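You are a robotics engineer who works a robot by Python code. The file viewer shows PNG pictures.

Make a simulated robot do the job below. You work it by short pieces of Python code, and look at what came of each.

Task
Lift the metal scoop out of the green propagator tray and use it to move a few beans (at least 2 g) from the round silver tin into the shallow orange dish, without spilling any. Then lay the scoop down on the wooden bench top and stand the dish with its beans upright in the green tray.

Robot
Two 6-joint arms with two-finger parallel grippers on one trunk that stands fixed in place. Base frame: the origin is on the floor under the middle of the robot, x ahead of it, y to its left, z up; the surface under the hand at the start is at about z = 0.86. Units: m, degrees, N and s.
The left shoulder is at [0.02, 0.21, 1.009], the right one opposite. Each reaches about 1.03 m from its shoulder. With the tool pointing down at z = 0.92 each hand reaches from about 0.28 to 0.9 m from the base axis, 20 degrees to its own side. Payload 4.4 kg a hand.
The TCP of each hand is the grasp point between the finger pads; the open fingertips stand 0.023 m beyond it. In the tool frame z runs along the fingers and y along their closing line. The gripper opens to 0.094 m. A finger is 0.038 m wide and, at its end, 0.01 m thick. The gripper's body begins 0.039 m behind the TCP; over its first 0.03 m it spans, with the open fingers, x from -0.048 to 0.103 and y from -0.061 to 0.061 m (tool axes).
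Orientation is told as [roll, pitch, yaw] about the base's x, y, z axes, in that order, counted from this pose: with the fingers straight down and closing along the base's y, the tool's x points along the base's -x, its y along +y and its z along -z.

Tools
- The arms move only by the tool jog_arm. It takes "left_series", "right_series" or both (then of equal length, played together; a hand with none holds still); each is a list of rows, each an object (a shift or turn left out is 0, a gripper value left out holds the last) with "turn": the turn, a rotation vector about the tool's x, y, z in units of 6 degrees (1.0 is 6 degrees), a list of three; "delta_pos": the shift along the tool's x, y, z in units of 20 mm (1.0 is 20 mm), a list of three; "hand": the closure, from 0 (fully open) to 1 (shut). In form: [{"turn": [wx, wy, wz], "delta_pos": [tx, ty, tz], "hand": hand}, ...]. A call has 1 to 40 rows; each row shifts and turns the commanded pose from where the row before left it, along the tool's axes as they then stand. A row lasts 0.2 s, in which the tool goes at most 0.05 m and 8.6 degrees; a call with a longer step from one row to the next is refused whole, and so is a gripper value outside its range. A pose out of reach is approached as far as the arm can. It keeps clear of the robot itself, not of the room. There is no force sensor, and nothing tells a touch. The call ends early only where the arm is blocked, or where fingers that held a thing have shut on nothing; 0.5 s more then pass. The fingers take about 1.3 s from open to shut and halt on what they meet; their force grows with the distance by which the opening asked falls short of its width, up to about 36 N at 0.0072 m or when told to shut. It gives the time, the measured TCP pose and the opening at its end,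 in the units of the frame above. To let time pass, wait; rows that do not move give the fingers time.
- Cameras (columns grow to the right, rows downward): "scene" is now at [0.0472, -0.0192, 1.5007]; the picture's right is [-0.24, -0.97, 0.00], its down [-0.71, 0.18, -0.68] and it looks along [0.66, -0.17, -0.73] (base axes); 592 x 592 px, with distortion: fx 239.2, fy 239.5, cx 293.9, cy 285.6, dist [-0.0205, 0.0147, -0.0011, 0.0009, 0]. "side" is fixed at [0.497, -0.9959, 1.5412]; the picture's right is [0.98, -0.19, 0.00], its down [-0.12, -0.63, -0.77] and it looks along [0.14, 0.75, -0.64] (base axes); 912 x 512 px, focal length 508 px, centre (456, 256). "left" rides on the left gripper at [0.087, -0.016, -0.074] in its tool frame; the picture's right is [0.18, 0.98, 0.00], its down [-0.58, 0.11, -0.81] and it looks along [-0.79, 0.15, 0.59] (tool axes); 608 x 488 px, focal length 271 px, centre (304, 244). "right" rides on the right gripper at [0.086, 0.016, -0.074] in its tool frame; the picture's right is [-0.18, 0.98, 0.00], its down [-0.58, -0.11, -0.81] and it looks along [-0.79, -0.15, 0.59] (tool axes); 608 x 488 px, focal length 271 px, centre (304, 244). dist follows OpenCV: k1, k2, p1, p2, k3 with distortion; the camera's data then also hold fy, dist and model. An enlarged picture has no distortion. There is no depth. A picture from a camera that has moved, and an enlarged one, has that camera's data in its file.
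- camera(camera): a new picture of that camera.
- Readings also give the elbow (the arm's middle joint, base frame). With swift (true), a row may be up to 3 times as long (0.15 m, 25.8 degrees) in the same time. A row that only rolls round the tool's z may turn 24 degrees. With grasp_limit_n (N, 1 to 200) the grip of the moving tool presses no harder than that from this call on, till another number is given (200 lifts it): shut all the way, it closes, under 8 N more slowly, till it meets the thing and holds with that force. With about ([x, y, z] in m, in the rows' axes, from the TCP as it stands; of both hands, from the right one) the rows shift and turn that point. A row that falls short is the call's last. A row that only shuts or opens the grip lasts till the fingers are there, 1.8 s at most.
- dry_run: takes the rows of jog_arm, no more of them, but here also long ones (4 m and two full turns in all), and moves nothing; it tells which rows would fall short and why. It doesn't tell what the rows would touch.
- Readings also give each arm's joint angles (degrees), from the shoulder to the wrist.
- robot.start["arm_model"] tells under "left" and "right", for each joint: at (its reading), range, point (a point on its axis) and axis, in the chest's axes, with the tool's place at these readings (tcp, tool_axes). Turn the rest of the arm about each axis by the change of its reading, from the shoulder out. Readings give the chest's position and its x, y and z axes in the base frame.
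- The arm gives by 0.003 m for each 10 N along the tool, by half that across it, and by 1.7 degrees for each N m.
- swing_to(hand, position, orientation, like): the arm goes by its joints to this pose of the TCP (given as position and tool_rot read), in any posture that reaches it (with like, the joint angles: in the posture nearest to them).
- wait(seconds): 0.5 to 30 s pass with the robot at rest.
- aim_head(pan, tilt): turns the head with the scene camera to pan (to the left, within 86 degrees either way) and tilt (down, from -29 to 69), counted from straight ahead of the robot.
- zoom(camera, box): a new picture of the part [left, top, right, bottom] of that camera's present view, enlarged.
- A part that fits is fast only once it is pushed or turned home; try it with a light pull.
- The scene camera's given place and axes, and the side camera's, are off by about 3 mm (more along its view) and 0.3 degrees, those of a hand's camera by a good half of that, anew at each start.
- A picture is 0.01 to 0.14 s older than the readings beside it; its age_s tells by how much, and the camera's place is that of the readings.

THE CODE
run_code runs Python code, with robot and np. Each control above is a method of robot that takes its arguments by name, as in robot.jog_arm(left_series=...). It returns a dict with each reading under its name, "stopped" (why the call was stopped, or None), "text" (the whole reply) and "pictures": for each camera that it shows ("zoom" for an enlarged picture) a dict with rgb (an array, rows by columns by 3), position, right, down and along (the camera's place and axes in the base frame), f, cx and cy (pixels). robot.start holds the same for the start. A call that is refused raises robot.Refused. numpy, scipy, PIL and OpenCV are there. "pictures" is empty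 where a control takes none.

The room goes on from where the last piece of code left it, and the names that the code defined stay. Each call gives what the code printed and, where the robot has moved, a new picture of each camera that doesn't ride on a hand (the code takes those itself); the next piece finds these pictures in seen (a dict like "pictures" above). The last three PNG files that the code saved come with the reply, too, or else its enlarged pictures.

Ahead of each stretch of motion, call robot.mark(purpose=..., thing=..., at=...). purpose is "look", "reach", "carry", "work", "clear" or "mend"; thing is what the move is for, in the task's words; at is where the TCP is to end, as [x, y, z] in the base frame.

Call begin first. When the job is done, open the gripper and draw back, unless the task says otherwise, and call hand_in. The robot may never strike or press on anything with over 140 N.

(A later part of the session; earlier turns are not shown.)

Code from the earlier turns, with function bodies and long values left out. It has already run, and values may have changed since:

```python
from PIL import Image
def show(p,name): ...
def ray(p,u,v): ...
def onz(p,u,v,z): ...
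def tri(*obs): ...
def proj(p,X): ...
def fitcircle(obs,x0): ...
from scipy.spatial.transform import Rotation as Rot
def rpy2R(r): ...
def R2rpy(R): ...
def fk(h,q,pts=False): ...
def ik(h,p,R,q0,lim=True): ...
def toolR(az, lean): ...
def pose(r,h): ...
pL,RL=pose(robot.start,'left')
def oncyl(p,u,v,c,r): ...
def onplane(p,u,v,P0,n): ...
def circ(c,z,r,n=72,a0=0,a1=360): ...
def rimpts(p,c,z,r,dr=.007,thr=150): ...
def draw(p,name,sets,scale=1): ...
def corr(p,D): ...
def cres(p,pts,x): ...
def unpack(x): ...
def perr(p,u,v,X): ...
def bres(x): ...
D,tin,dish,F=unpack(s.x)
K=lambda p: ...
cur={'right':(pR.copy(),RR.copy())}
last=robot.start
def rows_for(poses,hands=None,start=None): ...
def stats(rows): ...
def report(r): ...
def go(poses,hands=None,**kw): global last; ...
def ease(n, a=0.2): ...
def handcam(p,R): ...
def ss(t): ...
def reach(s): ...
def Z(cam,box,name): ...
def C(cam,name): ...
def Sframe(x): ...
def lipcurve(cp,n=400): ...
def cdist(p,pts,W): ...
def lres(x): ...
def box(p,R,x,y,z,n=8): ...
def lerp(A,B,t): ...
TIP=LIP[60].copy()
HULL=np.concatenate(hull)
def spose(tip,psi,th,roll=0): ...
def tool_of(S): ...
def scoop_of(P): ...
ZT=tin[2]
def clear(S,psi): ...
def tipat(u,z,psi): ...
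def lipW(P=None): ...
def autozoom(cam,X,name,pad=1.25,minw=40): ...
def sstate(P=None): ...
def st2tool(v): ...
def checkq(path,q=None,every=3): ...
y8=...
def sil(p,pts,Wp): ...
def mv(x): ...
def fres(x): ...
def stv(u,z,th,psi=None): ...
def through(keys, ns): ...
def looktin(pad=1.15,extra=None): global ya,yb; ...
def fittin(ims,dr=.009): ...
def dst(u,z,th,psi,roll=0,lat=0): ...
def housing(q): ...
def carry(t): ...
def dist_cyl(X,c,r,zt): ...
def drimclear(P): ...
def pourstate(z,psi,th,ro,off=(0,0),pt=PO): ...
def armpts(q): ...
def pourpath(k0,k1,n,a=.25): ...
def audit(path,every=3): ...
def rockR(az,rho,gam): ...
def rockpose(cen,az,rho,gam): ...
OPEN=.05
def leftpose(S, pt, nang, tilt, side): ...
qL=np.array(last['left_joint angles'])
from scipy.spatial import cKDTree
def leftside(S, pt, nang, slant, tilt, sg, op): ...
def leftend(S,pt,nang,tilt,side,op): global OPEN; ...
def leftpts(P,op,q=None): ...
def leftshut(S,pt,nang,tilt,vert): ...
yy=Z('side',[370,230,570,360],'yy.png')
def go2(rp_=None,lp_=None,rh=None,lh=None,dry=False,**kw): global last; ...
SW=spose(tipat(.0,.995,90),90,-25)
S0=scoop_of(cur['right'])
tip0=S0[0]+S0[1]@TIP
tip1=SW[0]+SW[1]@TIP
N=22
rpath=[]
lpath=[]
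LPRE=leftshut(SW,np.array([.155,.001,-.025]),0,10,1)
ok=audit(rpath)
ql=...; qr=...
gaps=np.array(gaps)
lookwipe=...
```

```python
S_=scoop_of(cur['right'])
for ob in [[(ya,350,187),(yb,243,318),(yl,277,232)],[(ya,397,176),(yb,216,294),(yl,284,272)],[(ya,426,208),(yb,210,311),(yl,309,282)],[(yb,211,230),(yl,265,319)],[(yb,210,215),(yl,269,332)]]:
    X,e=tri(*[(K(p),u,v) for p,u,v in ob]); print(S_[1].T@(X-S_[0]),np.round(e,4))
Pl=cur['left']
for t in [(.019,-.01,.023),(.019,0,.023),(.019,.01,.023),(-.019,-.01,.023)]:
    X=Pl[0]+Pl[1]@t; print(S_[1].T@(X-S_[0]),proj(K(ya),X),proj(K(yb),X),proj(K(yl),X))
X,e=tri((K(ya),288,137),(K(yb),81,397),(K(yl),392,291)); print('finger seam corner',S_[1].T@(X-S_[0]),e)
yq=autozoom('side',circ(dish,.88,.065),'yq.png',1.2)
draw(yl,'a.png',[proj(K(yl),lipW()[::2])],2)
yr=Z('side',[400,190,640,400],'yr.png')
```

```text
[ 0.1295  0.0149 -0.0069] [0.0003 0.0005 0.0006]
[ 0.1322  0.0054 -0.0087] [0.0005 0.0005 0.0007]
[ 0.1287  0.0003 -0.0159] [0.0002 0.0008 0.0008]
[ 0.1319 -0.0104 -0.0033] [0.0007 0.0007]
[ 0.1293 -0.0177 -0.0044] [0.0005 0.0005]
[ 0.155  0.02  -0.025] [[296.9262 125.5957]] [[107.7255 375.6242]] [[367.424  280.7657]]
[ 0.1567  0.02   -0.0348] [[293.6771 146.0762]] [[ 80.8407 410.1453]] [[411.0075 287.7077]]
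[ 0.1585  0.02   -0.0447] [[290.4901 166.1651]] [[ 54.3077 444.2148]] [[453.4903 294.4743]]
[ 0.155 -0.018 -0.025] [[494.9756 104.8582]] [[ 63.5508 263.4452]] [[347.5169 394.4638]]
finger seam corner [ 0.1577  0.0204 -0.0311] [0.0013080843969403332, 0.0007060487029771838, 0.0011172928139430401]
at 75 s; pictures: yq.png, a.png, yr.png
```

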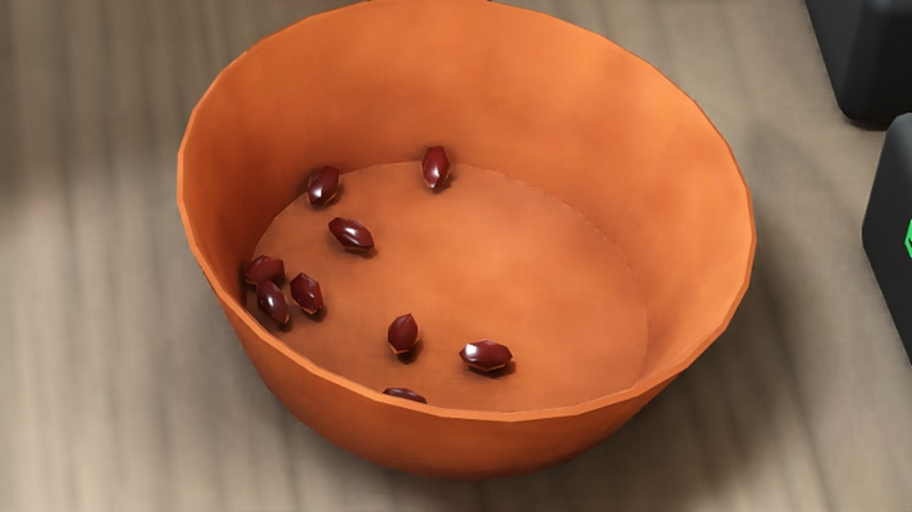

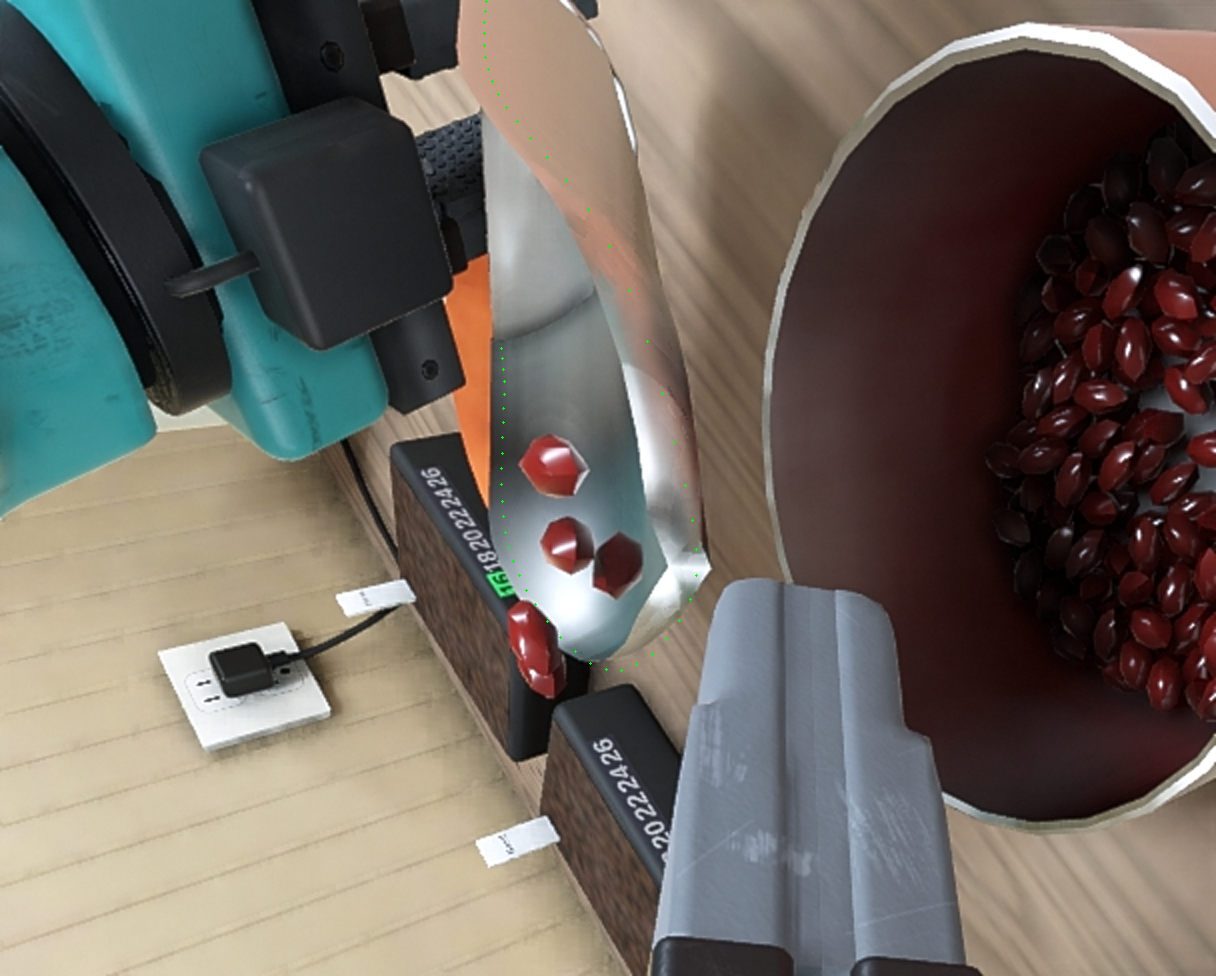

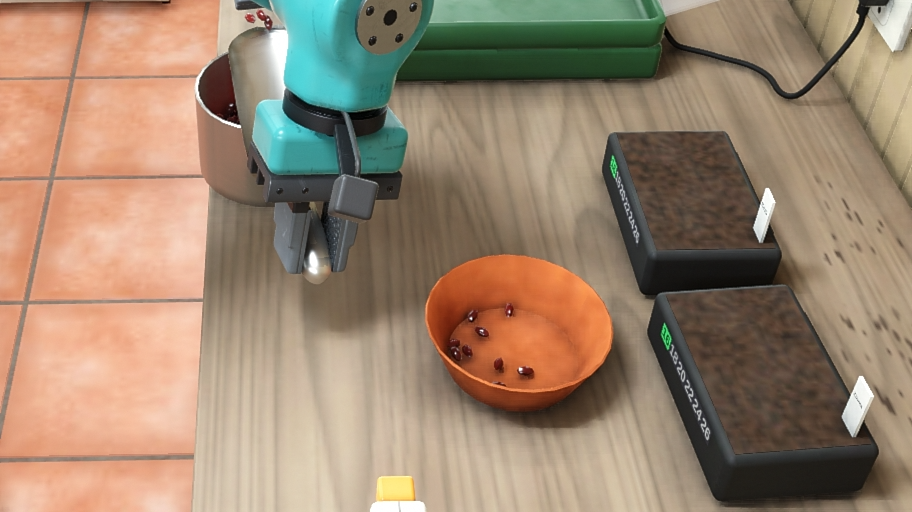

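```python
def lw(k): return leftshut(SW,np.array(k[:3]),k[3],k[4],1)
lk=np.array([.155,.001,-.025,0,10])
def wipe(keys,ns):
    global lk
    V=through([lk]+[np.array(k,float) for k in keys],ns); path=[lw(v) for v in V]
    robot.mark(purpose='mend',thing='beans clinging to the metal scoop',at=[float(x) for x in path[-1][0]])
    r=go2(None,path); lk=V[-1]; lookwipe(); return r
r=wipe([[.1325,-.001,-.026,0,10],[.132,-.001,-.012,0,10]],[5,5])
```

```text
{'left_series': (10, np.float64(0.0066), np.float64(0.0))}
t 77.3 stopped None pos [ 0.6288 -0.3676  0.9417] rot [11.5, 9.8, 96.1] w 0.0216 q [2.1, 38.3, 0.0, 96.3, -35.8, 61.6, -73.3] err [-0.0008 -0.0017  0.0023] [ 0.06 -0.06 -0.09]
left [ 0.6293 -0.1668  1.0137] 0.0 [-26.8, 49.9, 0.0, 80.4, 48.2, 43.4, -7.7] err [-0.0008  0.0004  0.0004] [-0.1  0.  -0.1]
at 78 s; pictures: scene, side, ya.png, yb.png, yl.png
```

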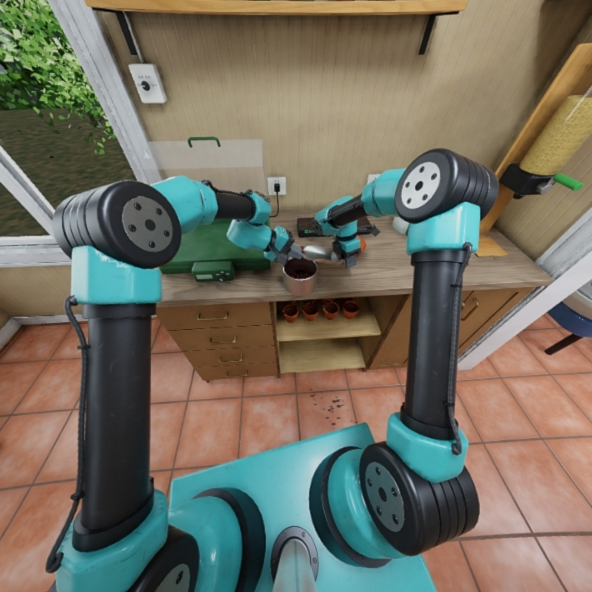

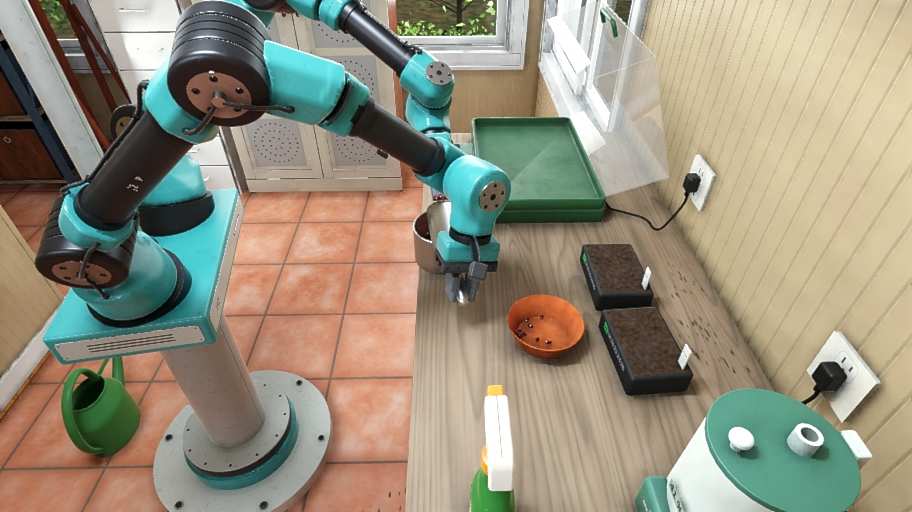

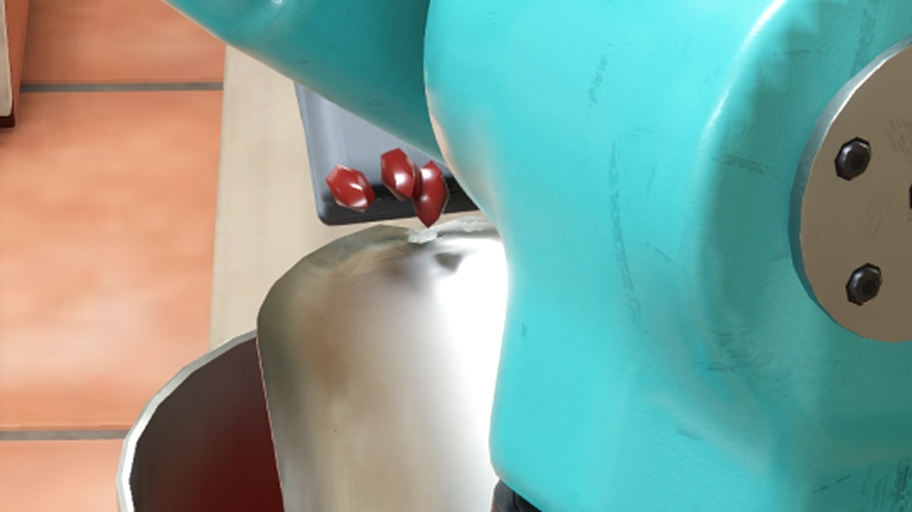

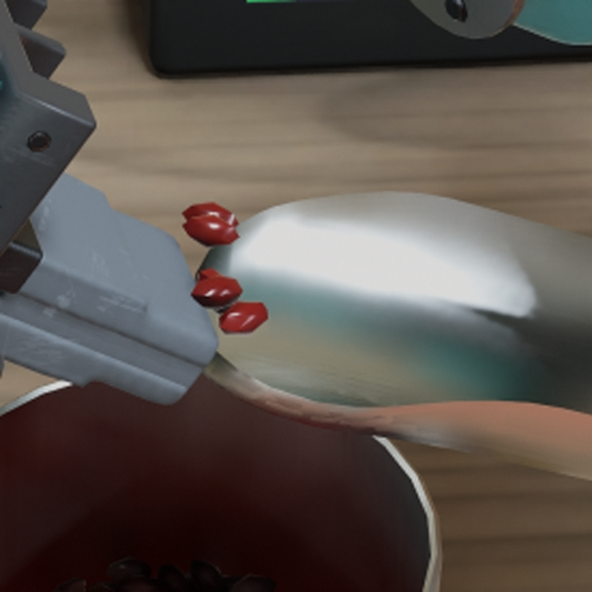

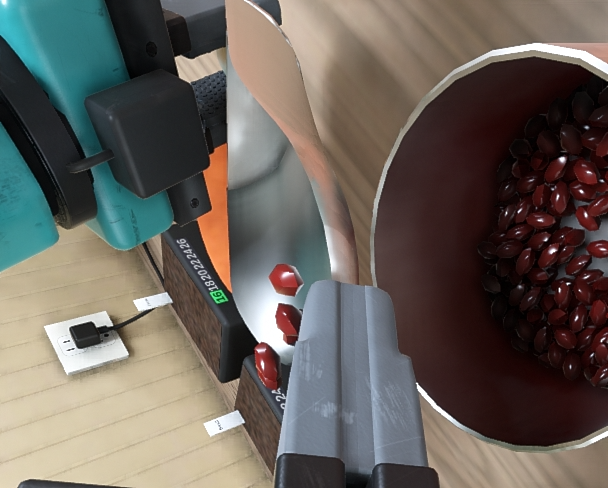

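```python
r=wipe([[.1307,-.001,-.005,0,10],[.1295,-.001,.007,0,10]],[4,5])
```

```text
{'left_series': (9, np.float64(0.0032), np.float64(0.0))}
t 79.7 stopped None pos [ 0.6288 -0.3675  0.9416] rot [11.5, 9.8, 96.1] w 0.0217 q [2.1, 38.3, 0.0, 96.3, -35.8, 61.6, -73.3] err [-0.0008 -0.0016  0.0022] [ 0.06 -0.06 -0.09]
left [ 0.6279 -0.1779  1.0291] 0.0 [-28.0, 49.6, 0.0, 79.2, 47.1, 43.8, -5.0] err [-0.0022 -0.0004 -0.0004] [-0.1  0.1 -0.1]
at 81 s; pictures: scene, side, ya.png, yb.png, yl.png
```

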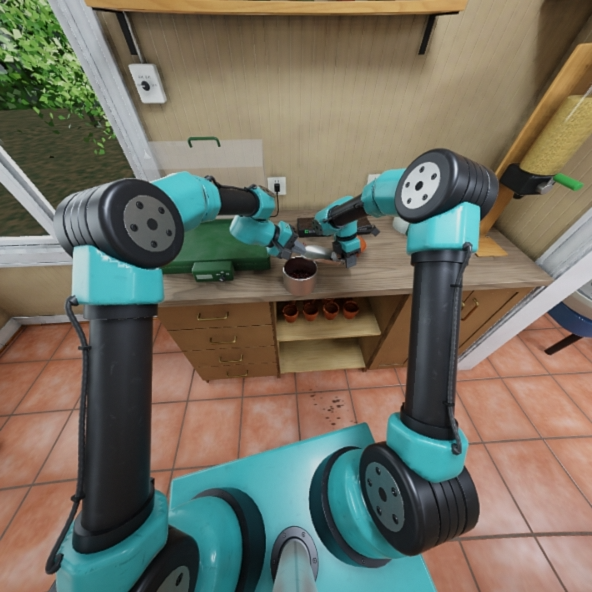

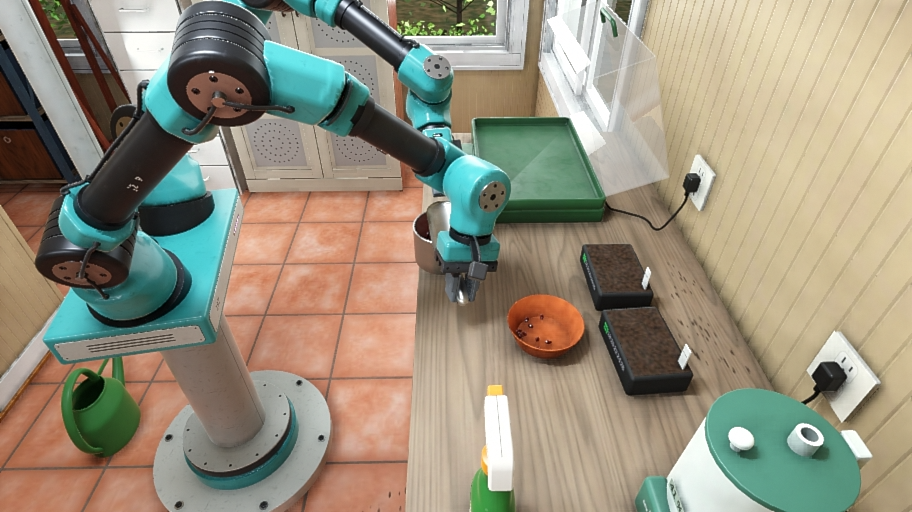

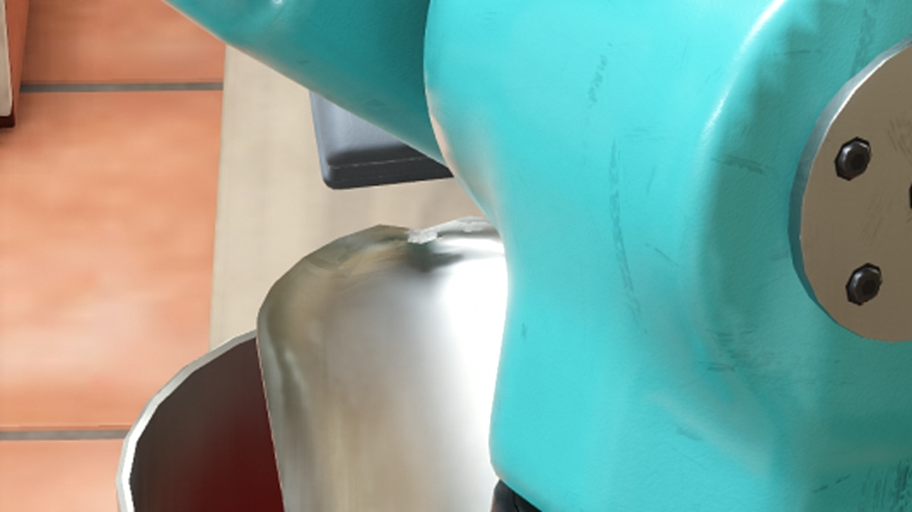

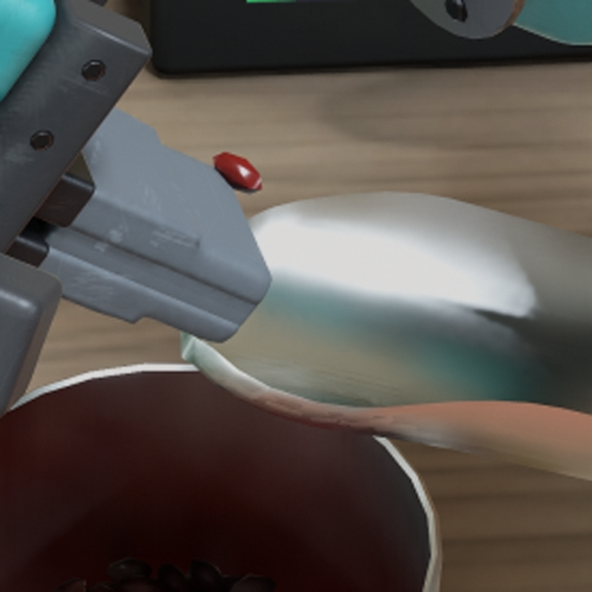

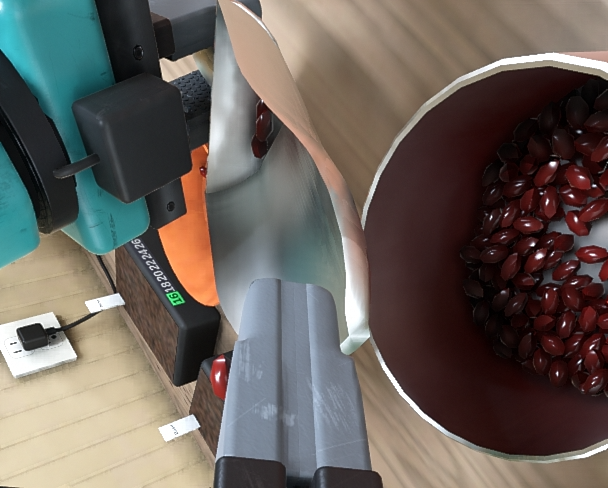

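```python
X,e=tri((K(yb),238,172),(K(yl),220,377)); print(S_[1].T@(X-S_[0]),e,'in left tool',cur['left'][1].T@(X-cur['left'][0]))
ym=autozoom('left',np.array([X]),'ym.png',1,minw=110)
yn=autozoom('left',np.array([S_[0]+S_[1]@[.008,0,-.022]]),'yn.png',1,minw=100)
```

```text
[ 0.1317 -0.0122  0.0107] [0.0005902402985674719, 0.0005902402985675312] in left tool [-0.0112 -0.0133  0.0202]
at 81 s; pictures: ym.png, yn.png
```

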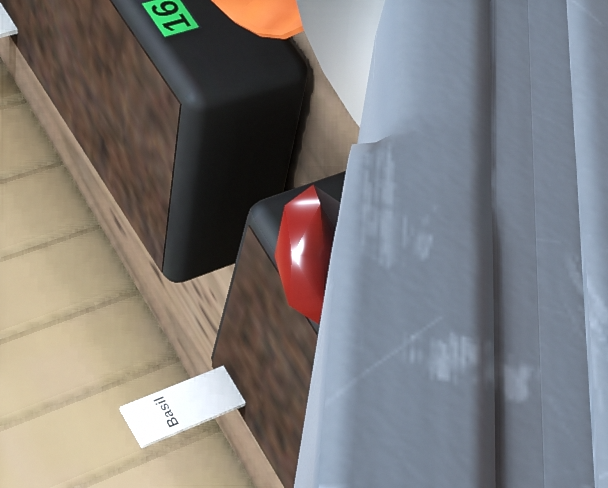

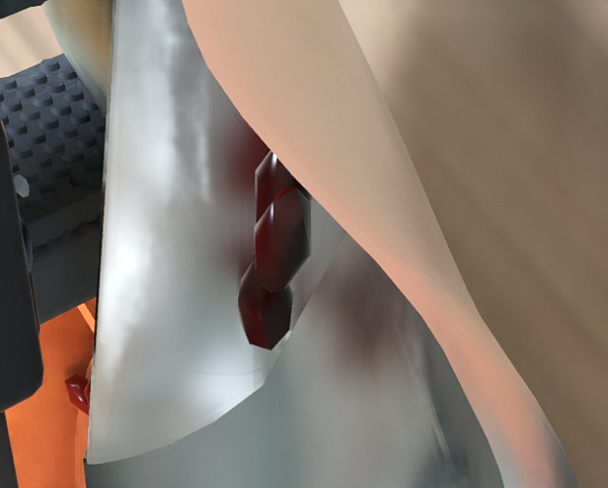

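```python
T_=cKDTree(armpts(last['right_joint angles']))
for k in [[.1295,-.001,.007,0,10],[.126,-.001,.012,0,20],[.125,-.001,.012,0,25],[.124,-.001,.012,0,30]]:
    print(k,T_.query(leftpts(lw(k),0))[0].min())
k=[.125,-.001,.012,0,25]
if T_.query(leftpts(lw(k),0))[0].min()>.012: r=wipe([k],[6])
```

```text
[0.1295, -0.001, 0.007, 0, 10] 0.04272762688673656
[0.126, -0.001, 0.012, 0, 20] 0.026045419858197215
[0.125, -0.001, 0.012, 0, 25] 0.01919710006907981
[0.124, -0.001, 0.012, 0, 30] 0.013158196328032792
{'left_series': (6, np.float64(0.0029), np.float64(3.61))}
t 82.1 stopped None pos [ 0.6288 -0.3675  0.9417] rot [11.5, 9.8, 96.1] w 0.0215 q [2.1, 38.3, 0.0, 96.3, -35.8, 61.6, -73.3] err [-0.0008 -0.0016  0.0023] [ 0.06 -0.06 -0.09]
left [ 0.6297 -0.187   1.0388] 0.0 [-33.2, 49.6, 0.0, 77.3, 24.4, 44.3, 16.9] err [-0.0004 -0.0012  0.0005] [-0.3 -0.   0. ]
at 82 s; pictures: scene, side, ya.png, yb.png, yl.png
```

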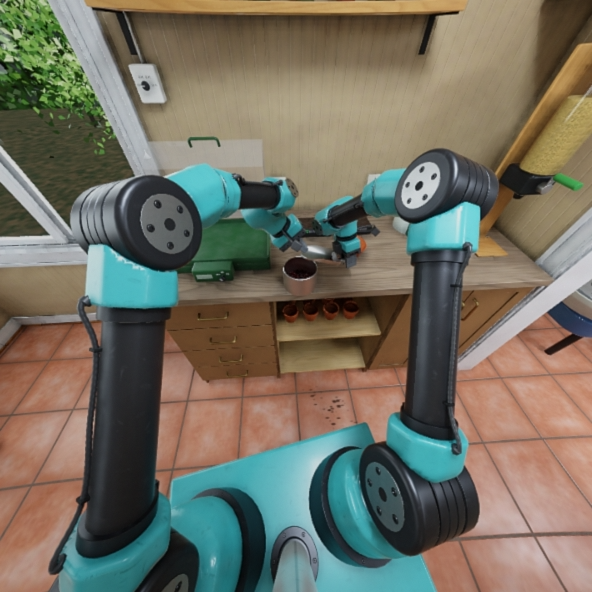

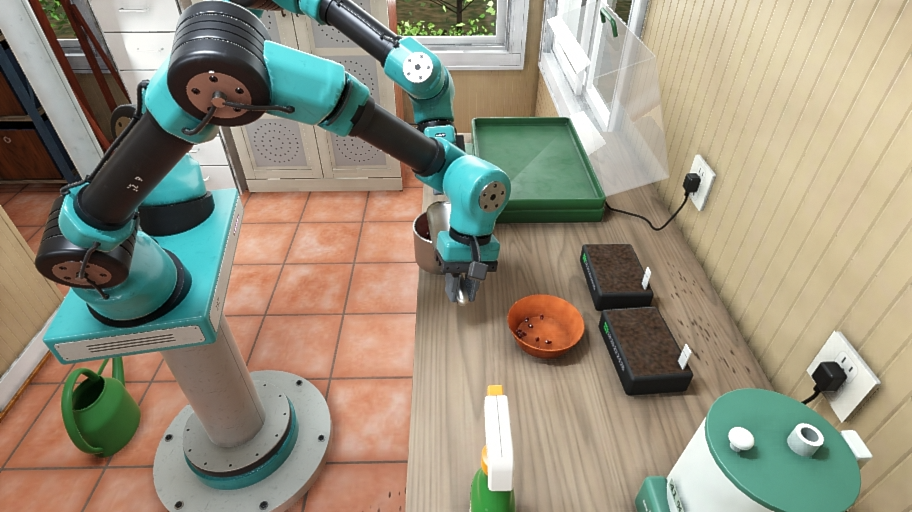

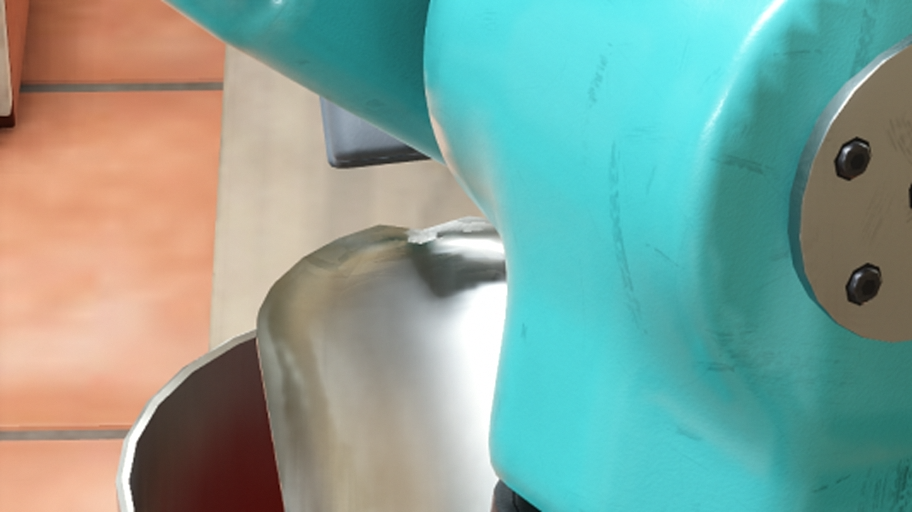

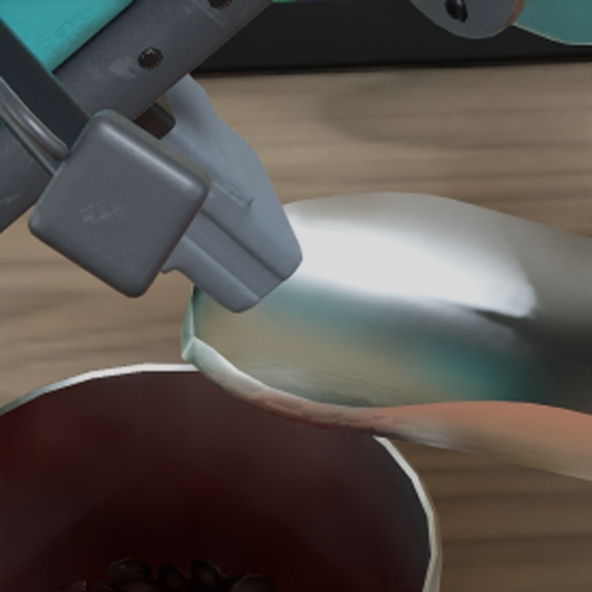

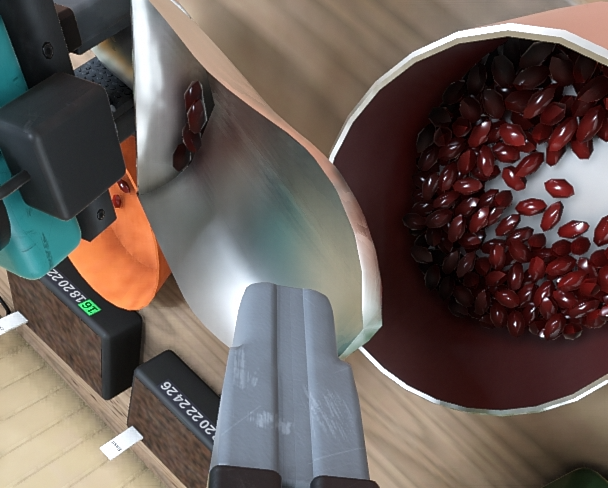

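```python
yn=autozoom('left',np.array([S_[0]+S_[1]@[.008,0,-.022]]),'yn.png',1,minw=100)
LHOME=(np.array([.62,.17,1.14]),RL)
a=sstate()
keys=[a,np.r_[a[:2]+(dish[:2]-a[:2])*.35,1.0,85,-16,0],dst(-.004,.935,3,76),dst(-.004,.900,18,74),dst(-.006,.885,32,72,-3),pourstate(.899,68,47,-22,(-.008,.002))]
V=through(keys,[6,8,4,4,6]); rpath=[st2tool(v) for v in V]; N=len(rpath)
L0=cur['left']; L1=L0[0]+np.array([0,.07,.012]); lpath=[]
for t in ease(16,.2):
    _,R=lerp(L0,LHOME,ss((t-.15)/.85)); lpath.append(((1-t)**2*L0[0]+2*t*(1-t)*(L0[0]+[0,.17,.03])+t*t*LHOME[0],R))
lpath+= [lpath[-1]]*(N-16); lh=list(np.clip(np.linspace(1.5,-1.4,N),0,1))
ok=audit(rpath)
qr=np.array(last['right_joint angles']); ql=np.array(last['left_joint angles']); gaps=[]
for P,Lp in zip(rpath,lpath):
    qr,_=ik('right',*P,qr); ql,e=ik('left',*Lp,ql); S=scoop_of(P)
    gaps.append((cKDTree(armpts(qr)).query(leftpts(Lp,.0,ql))[0].min(),dist_cyl(S[0]+HULL@S[1].T,tin,.06,ZT),dist_cyl(box(*P,(-.019,.03),(-.022,.022),(-.02,.036)),dish,.066,.9)))
gaps=np.array(gaps); print(gaps[:4,0],gaps.min(0),ql.round(0))
if ok and gaps[:,0].min()>.015 and gaps[:,1:].min()>.008 and go2(rpath,lpath,dry=True):
    robot.mark(purpose='carry',thing='beans to the shallow orange dish',at=[float(x) for x in rpath[-1][0]])
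    r=go2(rpath,lpath,lh=lh)
    X=np.r_[lipW(),circ(dish,.87,.065)]
    yc=autozoom('side',X,'yc.png',1.3); yd=autozoom('scene',X,'yd.png',1.2)
```

```text
0 [  2.  39.   0.  96. -36.  62. -73.] 0.0 [0.105 0.077 0.077 0.194 0.109 0.076]
3 [  5.  39.   0.  90. -40.  67. -73.] 0.0 [0.12  0.128 0.08  0.154 0.079 0.089]
6 [  8.  42.   0.  82. -44.  72. -74.] 0.0 [0.135 0.158 0.093 0.11  0.065 0.101]
9 [ 13.  48.   0.  67. -49.  78. -78.] 0.0 [0.129 0.204 0.091 0.063 0.056 0.093]
12 [ 16.  56.   0.  52. -55.  84. -80.] 0.0 [0.117 0.224 0.094 0.052 0.039 0.079]
15 [ 16.  57.   0.  55. -64.  88. -72.] 0.0 [0.11  0.201 0.086 0.071 0.021 0.055]
18 [ 14.  57.   0.  58. -73.  93. -65.] 0.0 [0.11  0.173 0.075 0.109 0.013 0.036]
21 [ 13.  57.   0.  62. -81.  98. -58.] 0.0 [0.104 0.15  0.063 0.149 0.013 0.026]
24 [ 12.  56.   0.  68. -91. 100. -48.] 0.0 [0.094 0.119 0.053 0.177 0.021 0.022]
27 [ 11.  56.   0.  70. -98. 100. -42.] 0.0 [0.085 0.099 0.045 0.192 0.014 0.02 ]
every row is in reach (28, np.float64(0.0292), np.float64(5.05))
[0.0249 0.0465 0.0811 0.1236] [0.0249 0.0222 0.0368] [-20.  28.   0.  90. -20.  70.  16.]
{'right_series': (28, np.float64(0.0292), np.float64(5.05)), 'left_series': (28, np.float64(0.0304), np.float64(5.68))}
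every row is in reach
{'right_series': (28, np.float64(0.0292), np.float64(5.05)), 'left_series': (28, np.float64(0.0304), np.float64(5.68))}
t 88.6 stopped None pos [ 0.7384 -0.5446  1.0339] rot [-46.2, 79.5, 29.0] w 0.0215 q [11.1, 55.7, 0.0, 70.4, -97.8, 100.0, -42.3] err [0.0006 0.0004 0.002 ] [-0.   -0.04  0.16]
left [0.622  0.1696 1.1396] 0.094 [-19.5, 28.3, 0.0, 89.7, -20.0, 70.1, 15.9] err [ 0.002  -0.0004 -0.0004] [-0.1   0.02  0.  ]
at 89 s; pictures: scene, side, yn.png, yc.png, yd.png
```

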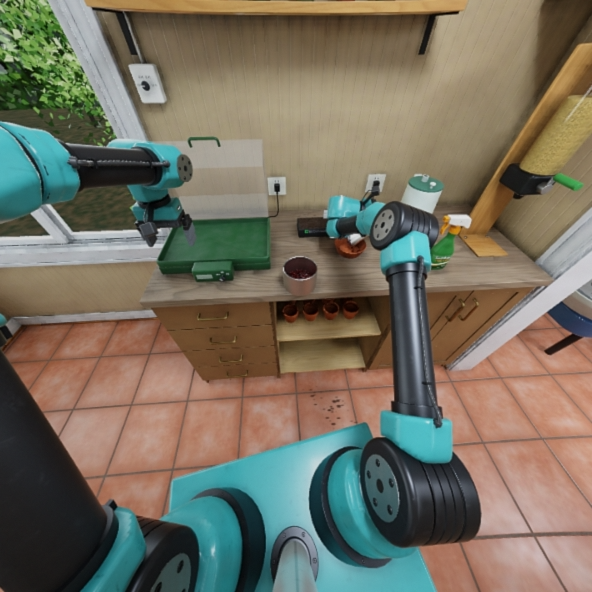

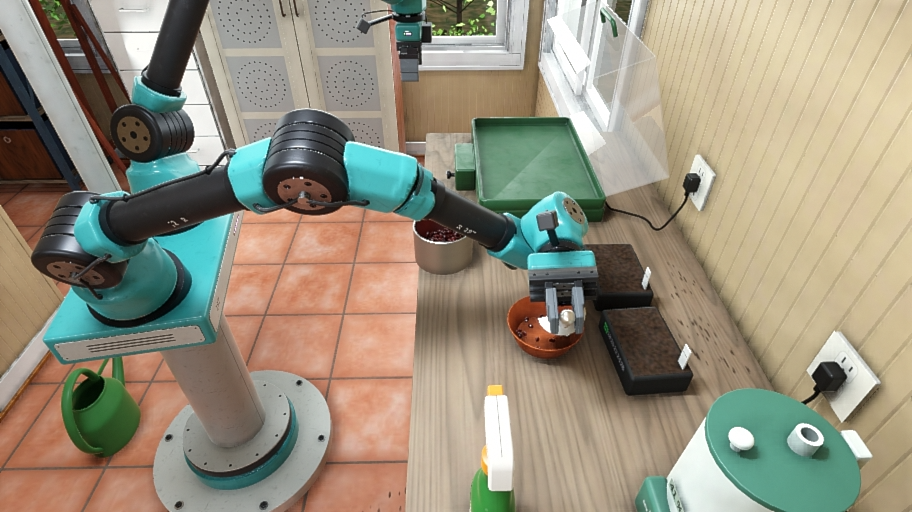

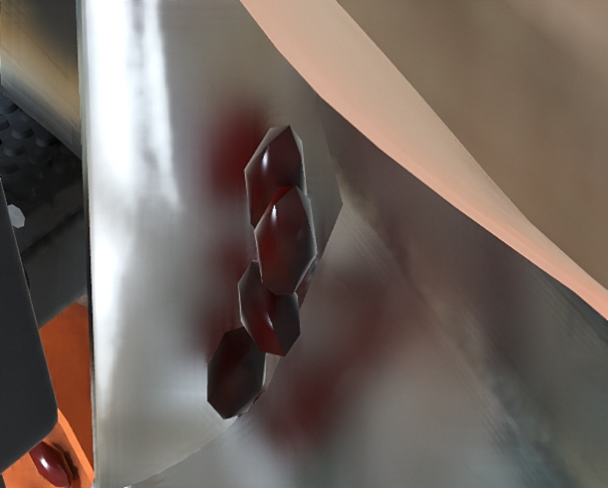

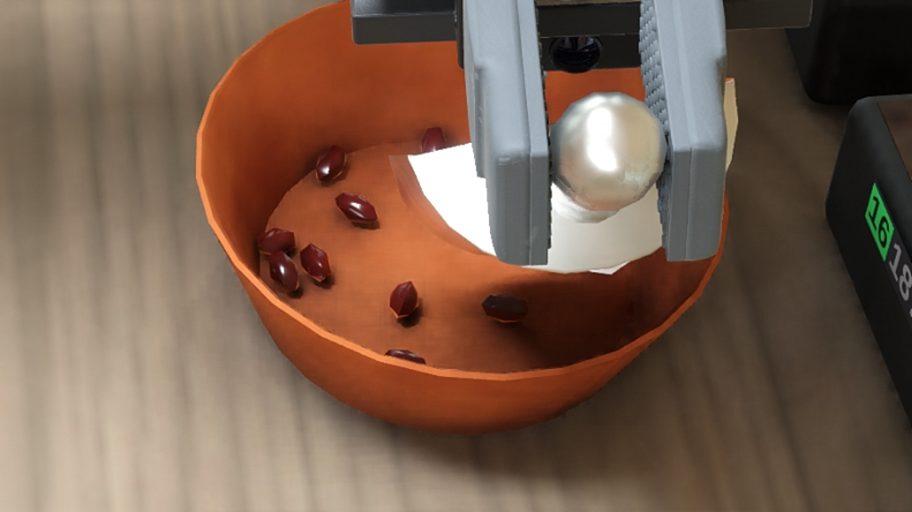

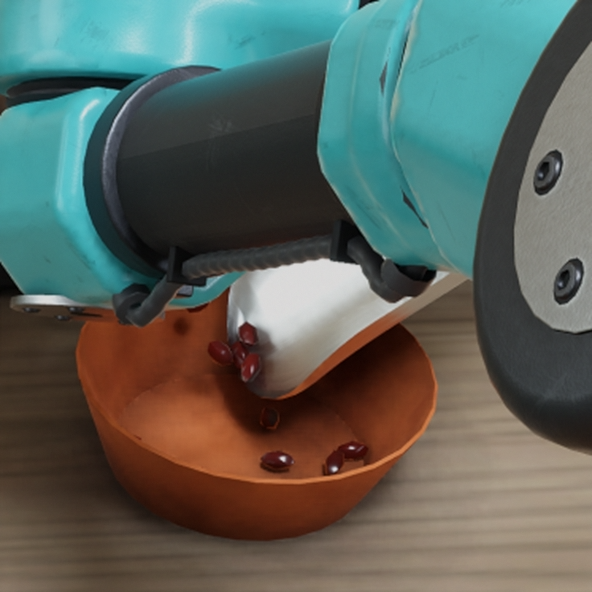

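```python
yd0=autozoom('scene',lipW()[40:81],'yd0.png',1.5,minw=26)
KK=through([np.array([.899,68,47,-22,-.008,.002]),np.array([.892,51,47,-88,.003,0]),np.array([.921,50,40,-115,.004,-.002])],[10,7])
path=[st2tool(pourstate(*k[:4],k[4:])) for k in KK]
if audit(path):
    robot.mark(purpose='work',thing='beans into the shallow orange dish',at=[float(x) for x in path[-1][0]])
    r=go(path+[path[-1]]*2)
    X=np.r_[lipW(),circ(dish,.87,.065)]
    yc=autozoom('side',X,'yc.png',1.3); yd=autozoom('scene',X,'yd.png',1.2)
```

```text
0 [ 11.  55.   0.  71. -98. 100. -41.] 0.0 [0.085 0.097 0.046 0.192 0.014 0.02 ]
3 [  12.   51.    0.   82. -106.   97.  -25.] 0.0 [0.081 0.074 0.053 0.19  0.016 0.024]
6 [  14.   48.    0.   93. -121.   98.   -4.] 0.0 [0.06  0.074 0.068 0.186 0.018 0.027]
9 [  17.   47.    0.   99. -138.  103.   11.] 0.0 [0.033 0.068 0.064 0.179 0.02  0.03 ]
12 [  20.   46.    0.  102. -150.  106.   22.] 0.0 [0.022 0.065 0.065 0.163 0.029 0.044]
15 [  23.   46.    0.  103. -158.  109.   31.] 0.0 [0.017 0.075 0.065 0.149 0.044 0.062]
16 [  23.   46.    0.  103. -158.  109.   31.] 0.0 [0.016 0.076 0.065 0.148 0.045 0.064]
every row is in reach (17, np.float64(0.0067), np.float64(7.32))
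(19, np.float64(0.0067), np.float64(7.32))
t 92.8 stopped None pos [ 0.6802 -0.518   1.0505] rot [-123.6, 24.4, 11.9] w 0.0215 q [22.9, 45.9, 0.0, 102.9, -158.2, 109.3, 31.3] err [-0.0017  0.0009  0.0012] [-0.01 -0.05 -0.08]
at 93 s; pictures: scene, side, yd0.png, yc.png, yd.png
```

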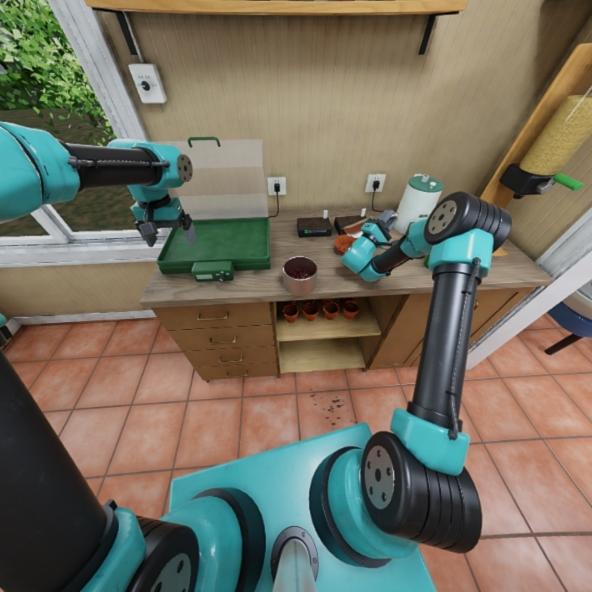

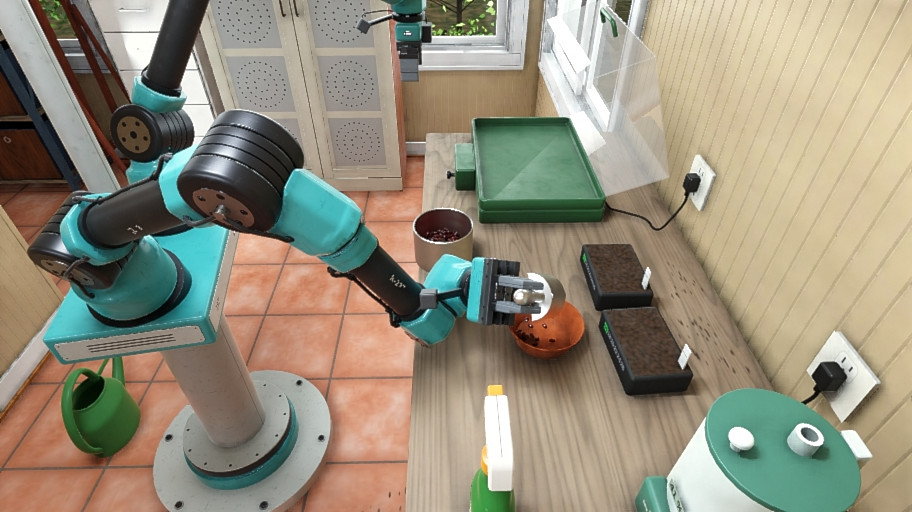

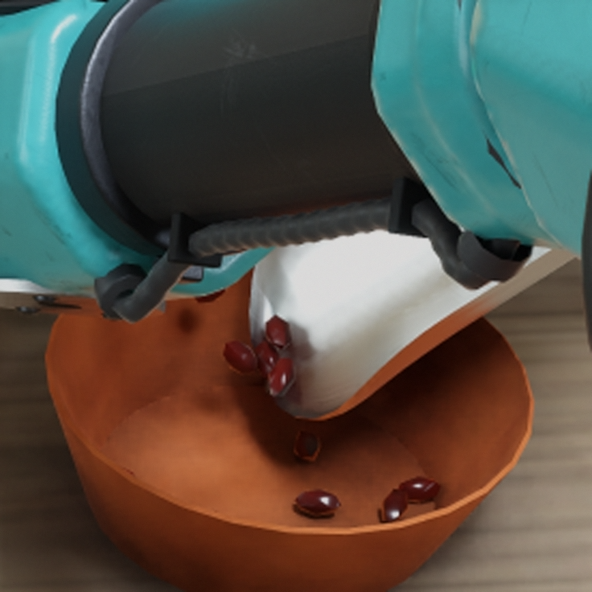

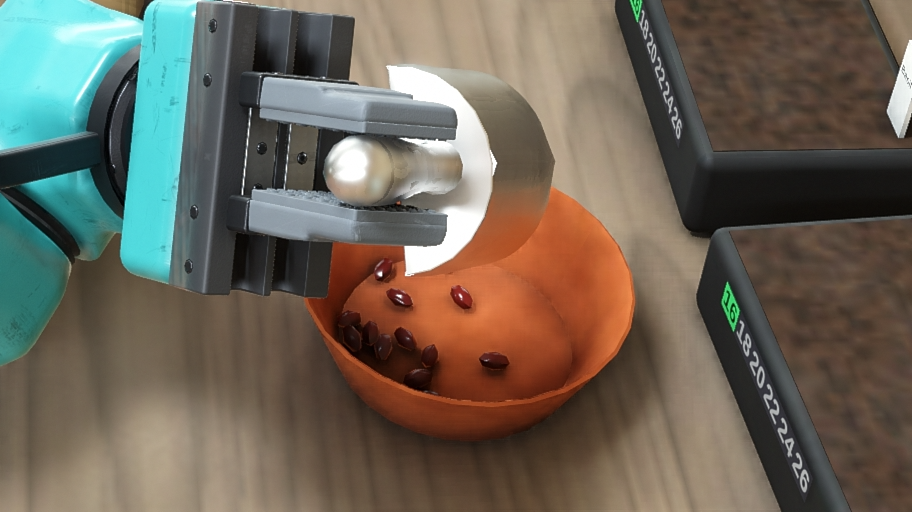

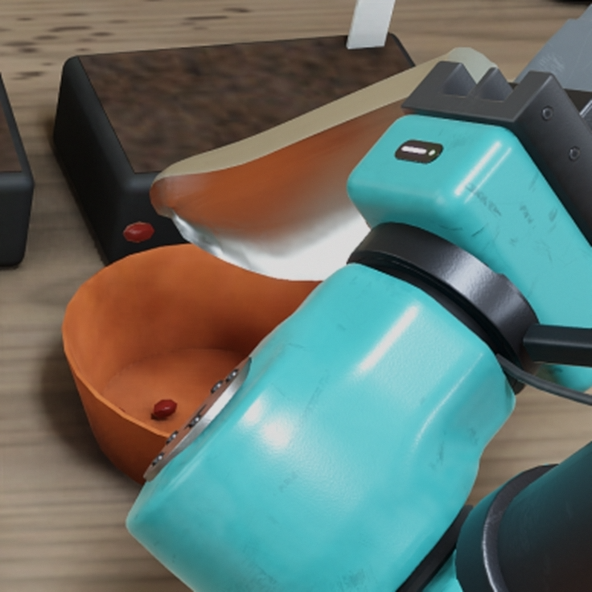

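```python
S_=scoop_of(cur['right']); Sprev=scoop_of(st2tool(pourstate(.899,68,47,-22,(-.008,.002))))
def inS(p,S):
    q=K(p); q['position']=S[1].T@(q['position']-S[0])
    for k in('right','down','along'): q[k]=S[1].T@q[k]
    return q
BEAN,e=tri((inS(yd,S_),138,232),(inS(yd0,Sprev),208,290)); print(BEAN,e)
BEAN=np.array([.1293,-.0185,-.004])
def leftshut2(S,pt,nang,tilt):
    n=S[1]@[np.cos(np.radians(nang)),np.sin(np.radians(nang)),0]; c_=S[1][:,2]; t=np.radians(tilt)
    z=-n*np.cos(t)-c_*np.sin(t); up=c_*np.cos(t)-n*np.sin(t); R=np.stack([up,np.cross(z,up),z],1)
    return S[0]+S[1]@pt-up*.019-z*.023,R
for psi in [55,70,80]:
  for th,ro in [(0,-105),(8,-110),(18,-110)]:
    Rs=Rot.from_euler('xyz',[ro,th,psi],degrees=True).as_matrix()
    for zb in np.arange(.96,1.05,.003):
        S=(np.r_[tin[:2],zb]-Rs@BEAN,Rs); X=S[0]+HULL@Rs.T
        if np.linalg.norm(X[:,None]-circ(tin,ZT,.059)[None],axis=2).min()>.008 and X[np.hypot(*(X[:,:2]-tin[:2]).T)>.05,2].min()>ZT: break
    qr=np.array(last['right_joint angles'])
    for t in np.linspace(.2,1,5): qr,er=ik('right',*lerp(cur['right'],tool_of(S),t),qr,lim=False)
    AR=armpts(qr); T_=cKDTree(AR)
    P=leftshut2(S,BEAN+[0,0,-.012],-25,10); P2=leftshut2(S,BEAN+[0,0,.012],-25,10); q=np.array(last['left_joint angles']); mn=99
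    for t in np.linspace(.1,1,10):
        q,e=ik('left',*lerp(cur['left'],P,t),q,lim=False); mn=min(mn,abs(q[5]))
    LP=leftpts(P,0,q)
    print(psi,th,ro,round(zb,3),'R',qr.round(0),'low',AR[AR[:,2].argmin()],'| L',q.round(0),round(mn),'gap',T_.query(leftpts(P2,0))[0].min().round(3),'low',LP[LP[:,2].argmin()])
```

```text
[ 0.1298 -0.0194 -0.0048] [0.00012085593978114339, 0.00012085593978118509]
55 0 -105 1.002 R [   0.   41.    0.  139. -111.  110.   85.] low [ 0.3703 -0.2135  0.9227] | L [-23.  60.   0.  61.  55.  70. -37.] 62 gap 0.078 low [0.6991 0.0076 0.9737]
55 8 -110 0.993 R [   2.   42.    0.  139. -115.  119.   81.] low [ 0.3712 -0.2214  0.9133] | L [-20.  62.   0.  62.  64.  73. -46.] 60 gap 0.078 low [0.6873 0.01   0.9357]
55 18 -110 0.984 R [   2.   41.    0.  139. -119.  124.   71.] low [ 0.3738 -0.228   0.9162] | L [-18.  65.   0.  61.  72.  78. -48.] 61 gap 0.079 low [0.6818 0.006  0.8943]
70 0 -105 1.002 R [   8.   39.    0.  137. -136.  105.   78.] low [ 0.3918 -0.2739  0.9097] | L [-22.  55.   0.  73.  62.  54. -40.] 51 gap 0.078 low [0.6426 0.0188 0.9748]
70 8 -110 0.993 R [  10.   40.    0.  136. -141.  113.   73.] low [ 0.3963 -0.2821  0.8993] | L [-19.  56.   0.  74.  74.  58. -53.] 50 gap 0.079 low [0.6262 0.0178 0.9397]
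70 18 -110 0.984 R [  10.   39.    0.  135. -145.  117.   63.] low [ 0.4009 -0.288   0.903 ] | L [-17.  59.   0.  74.  83.  65. -58.] 51 gap 0.079 low [0.6193 0.0132 0.9014]
80 0 -105 1.002 R [  13.   39.    0.  133. -151.   99.   74.] low [ 0.4129 -0.3095  0.9035] | L [-22.  52.   0.  79.  70.  44. -44.] 41 gap 0.079 low [0.6022 0.0168 0.9765]
80 8 -110 0.993 R [  14.   40.    0.  132. -155.  107.   70.] low [ 0.419  -0.3173  0.8934] | L [-19.  53.   0.  81.  83.  49. -60.] 42 gap 0.079 low [0.5833 0.012  0.9446]
80 18 -110 0.984 R [  15.   39.    0.  131. -160.  110.   60.] low [ 0.4238 -0.3229  0.8985] | L [-16.  57.   0.  82.  93.  57. -67.] 44 gap 0.079 low [0.5764 0.007  0.9091]
at 93 s; pictures: none, as the robot has not moved
```

```python
BEAN=np.array([.1296,-.019,-.0046]); NA=-24.; nS=np.array([np.cos(np.radians(NA)),np.sin(np.radians(NA)),0]); tS=np.array([-nS[1],nS[0],0])
Rs=Rot.from_euler('xyz',[-107,8,72],degrees=True).as_matrix(); SW2=(np.r_[tin[:2]+[.008,-.004],.996]-Rs@BEAN,Rs)
S0=scoop_of(cur['right']); b0=S0[0]+S0[1]@BEAN; b1=SW2[0]+SW2[1]@BEAN
def lw2(k): return leftshut2(SW2,BEAN+nS*k[0]+tS*k[1]+[0,0,k[2]],NA,10)
lk=np.array([.018,0,-.012]); LPRE=lw2(lk); N=17; rpath=[]; lpath=[]
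for t in ease(N,.22):
    _,Rs=lerp(S0,SW2,t); bp=b0+(b1-b0)*t; bp[2]+=.03*np.sin(np.pi*t)
    rpath.append(tool_of((bp-Rs@BEAN,Rs))); lpath.append(lerp(cur['left'],LPRE,t))
ok=audit(rpath)
qr=np.array(last['right_joint angles']); ql=np.array(last['left_joint angles']); gaps=[]
for P,Lp in zip(rpath,lpath):
    qr,_=ik('right',*P,qr); ql,e=ik('left',*Lp,ql); S=scoop_of(P)
    gaps.append((cKDTree(armpts(qr)).query(leftpts(Lp,.03,ql))[0].min(),dist_cyl(S[0]+HULL@S[1].T,tin,.06,ZT),leftpts(Lp,0,ql)[:,2].min()-.927))
gaps=np.array(gaps); print(gaps.min(0),ql.round(0))
if ok and gaps[:,0].min()>.03 and gaps[:,1:].min()>.007 and go2(rpath,lpath,dry=True):
    robot.mark(purpose='mend',thing='bean clinging to the metal scoop',at=[float(x) for x in rpath[-1][0]])
    r=go2(rpath,lpath,lh=list(np.clip(np.linspace(.1,1.8,N),0,1)))
    lookwipe()
```

```text
0 [  23.   46.    0.  103. -158.  109.   32.] 0.0 [0.017 0.075 0.067 0.149 0.046 0.065]
3 [  21.   42.    0.  109. -155.  108.   37.] 0.0 [0.036 0.062 0.088 0.168 0.053 0.082]
6 [  18.   39.    0.  117. -151.  107.   44.] 0.0 [0.056 0.054 0.112 0.201 0.064 0.102]
9 [  15.   37.    0.  124. -148.  107.   53.] 0.0 [0.062 0.049 0.121 0.239 0.099 0.107]
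12 [  13.   38.    0.  130. -145.  108.   62.] 0.0 [0.056 0.041 0.135 0.282 0.125 0.1  ]
15 [  11.   39.    0.  134. -143.  108.   69.] 0.0 [0.048 0.042 0.152 0.308 0.137 0.09 ]
16 [  11.   39.    0.  134. -143.  108.   70.] 0.0 [0.047 0.043 0.153 0.31  0.138 0.09 ]
every row is in reach (17, np.float64(0.0176), np.float64(2.83))
[0.1064 0.01   0.0177] [-18.  56.   0.  73.  73.  58. -48.]
{'right_series': (17, np.float64(0.0176), np.float64(2.83)), 'left_series': (17, np.float64(0.0266), np.float64(5.92))}
every row is in reach
{'right_series': (17, np.float64(0.0176), np.float64(2.83)), 'left_series': (17, np.float64(0.0266), np.float64(5.92))}
t 96.6 stopped None pos [ 0.5795 -0.367   1.0038] rot [-97.9, 3.1, 37.0] w 0.0215 q [10.5, 39.0, 0.0, 134.4, -143.1, 108.3, 69.5] err [-0.0021  0.0008  0.0007] [-0.07  0.27  0.16]
left [ 0.6686 -0.1568  1.0165] 0.0 [-18.5, 55.8, 0.0, 73.2, 72.7, 58.1, -48.4] err [-0.0012 -0.0006  0.0014] [ 0.21 -0.06  0.14]
at 97 s; pictures: scene, side, ya.png, yb.png, yl.png
```

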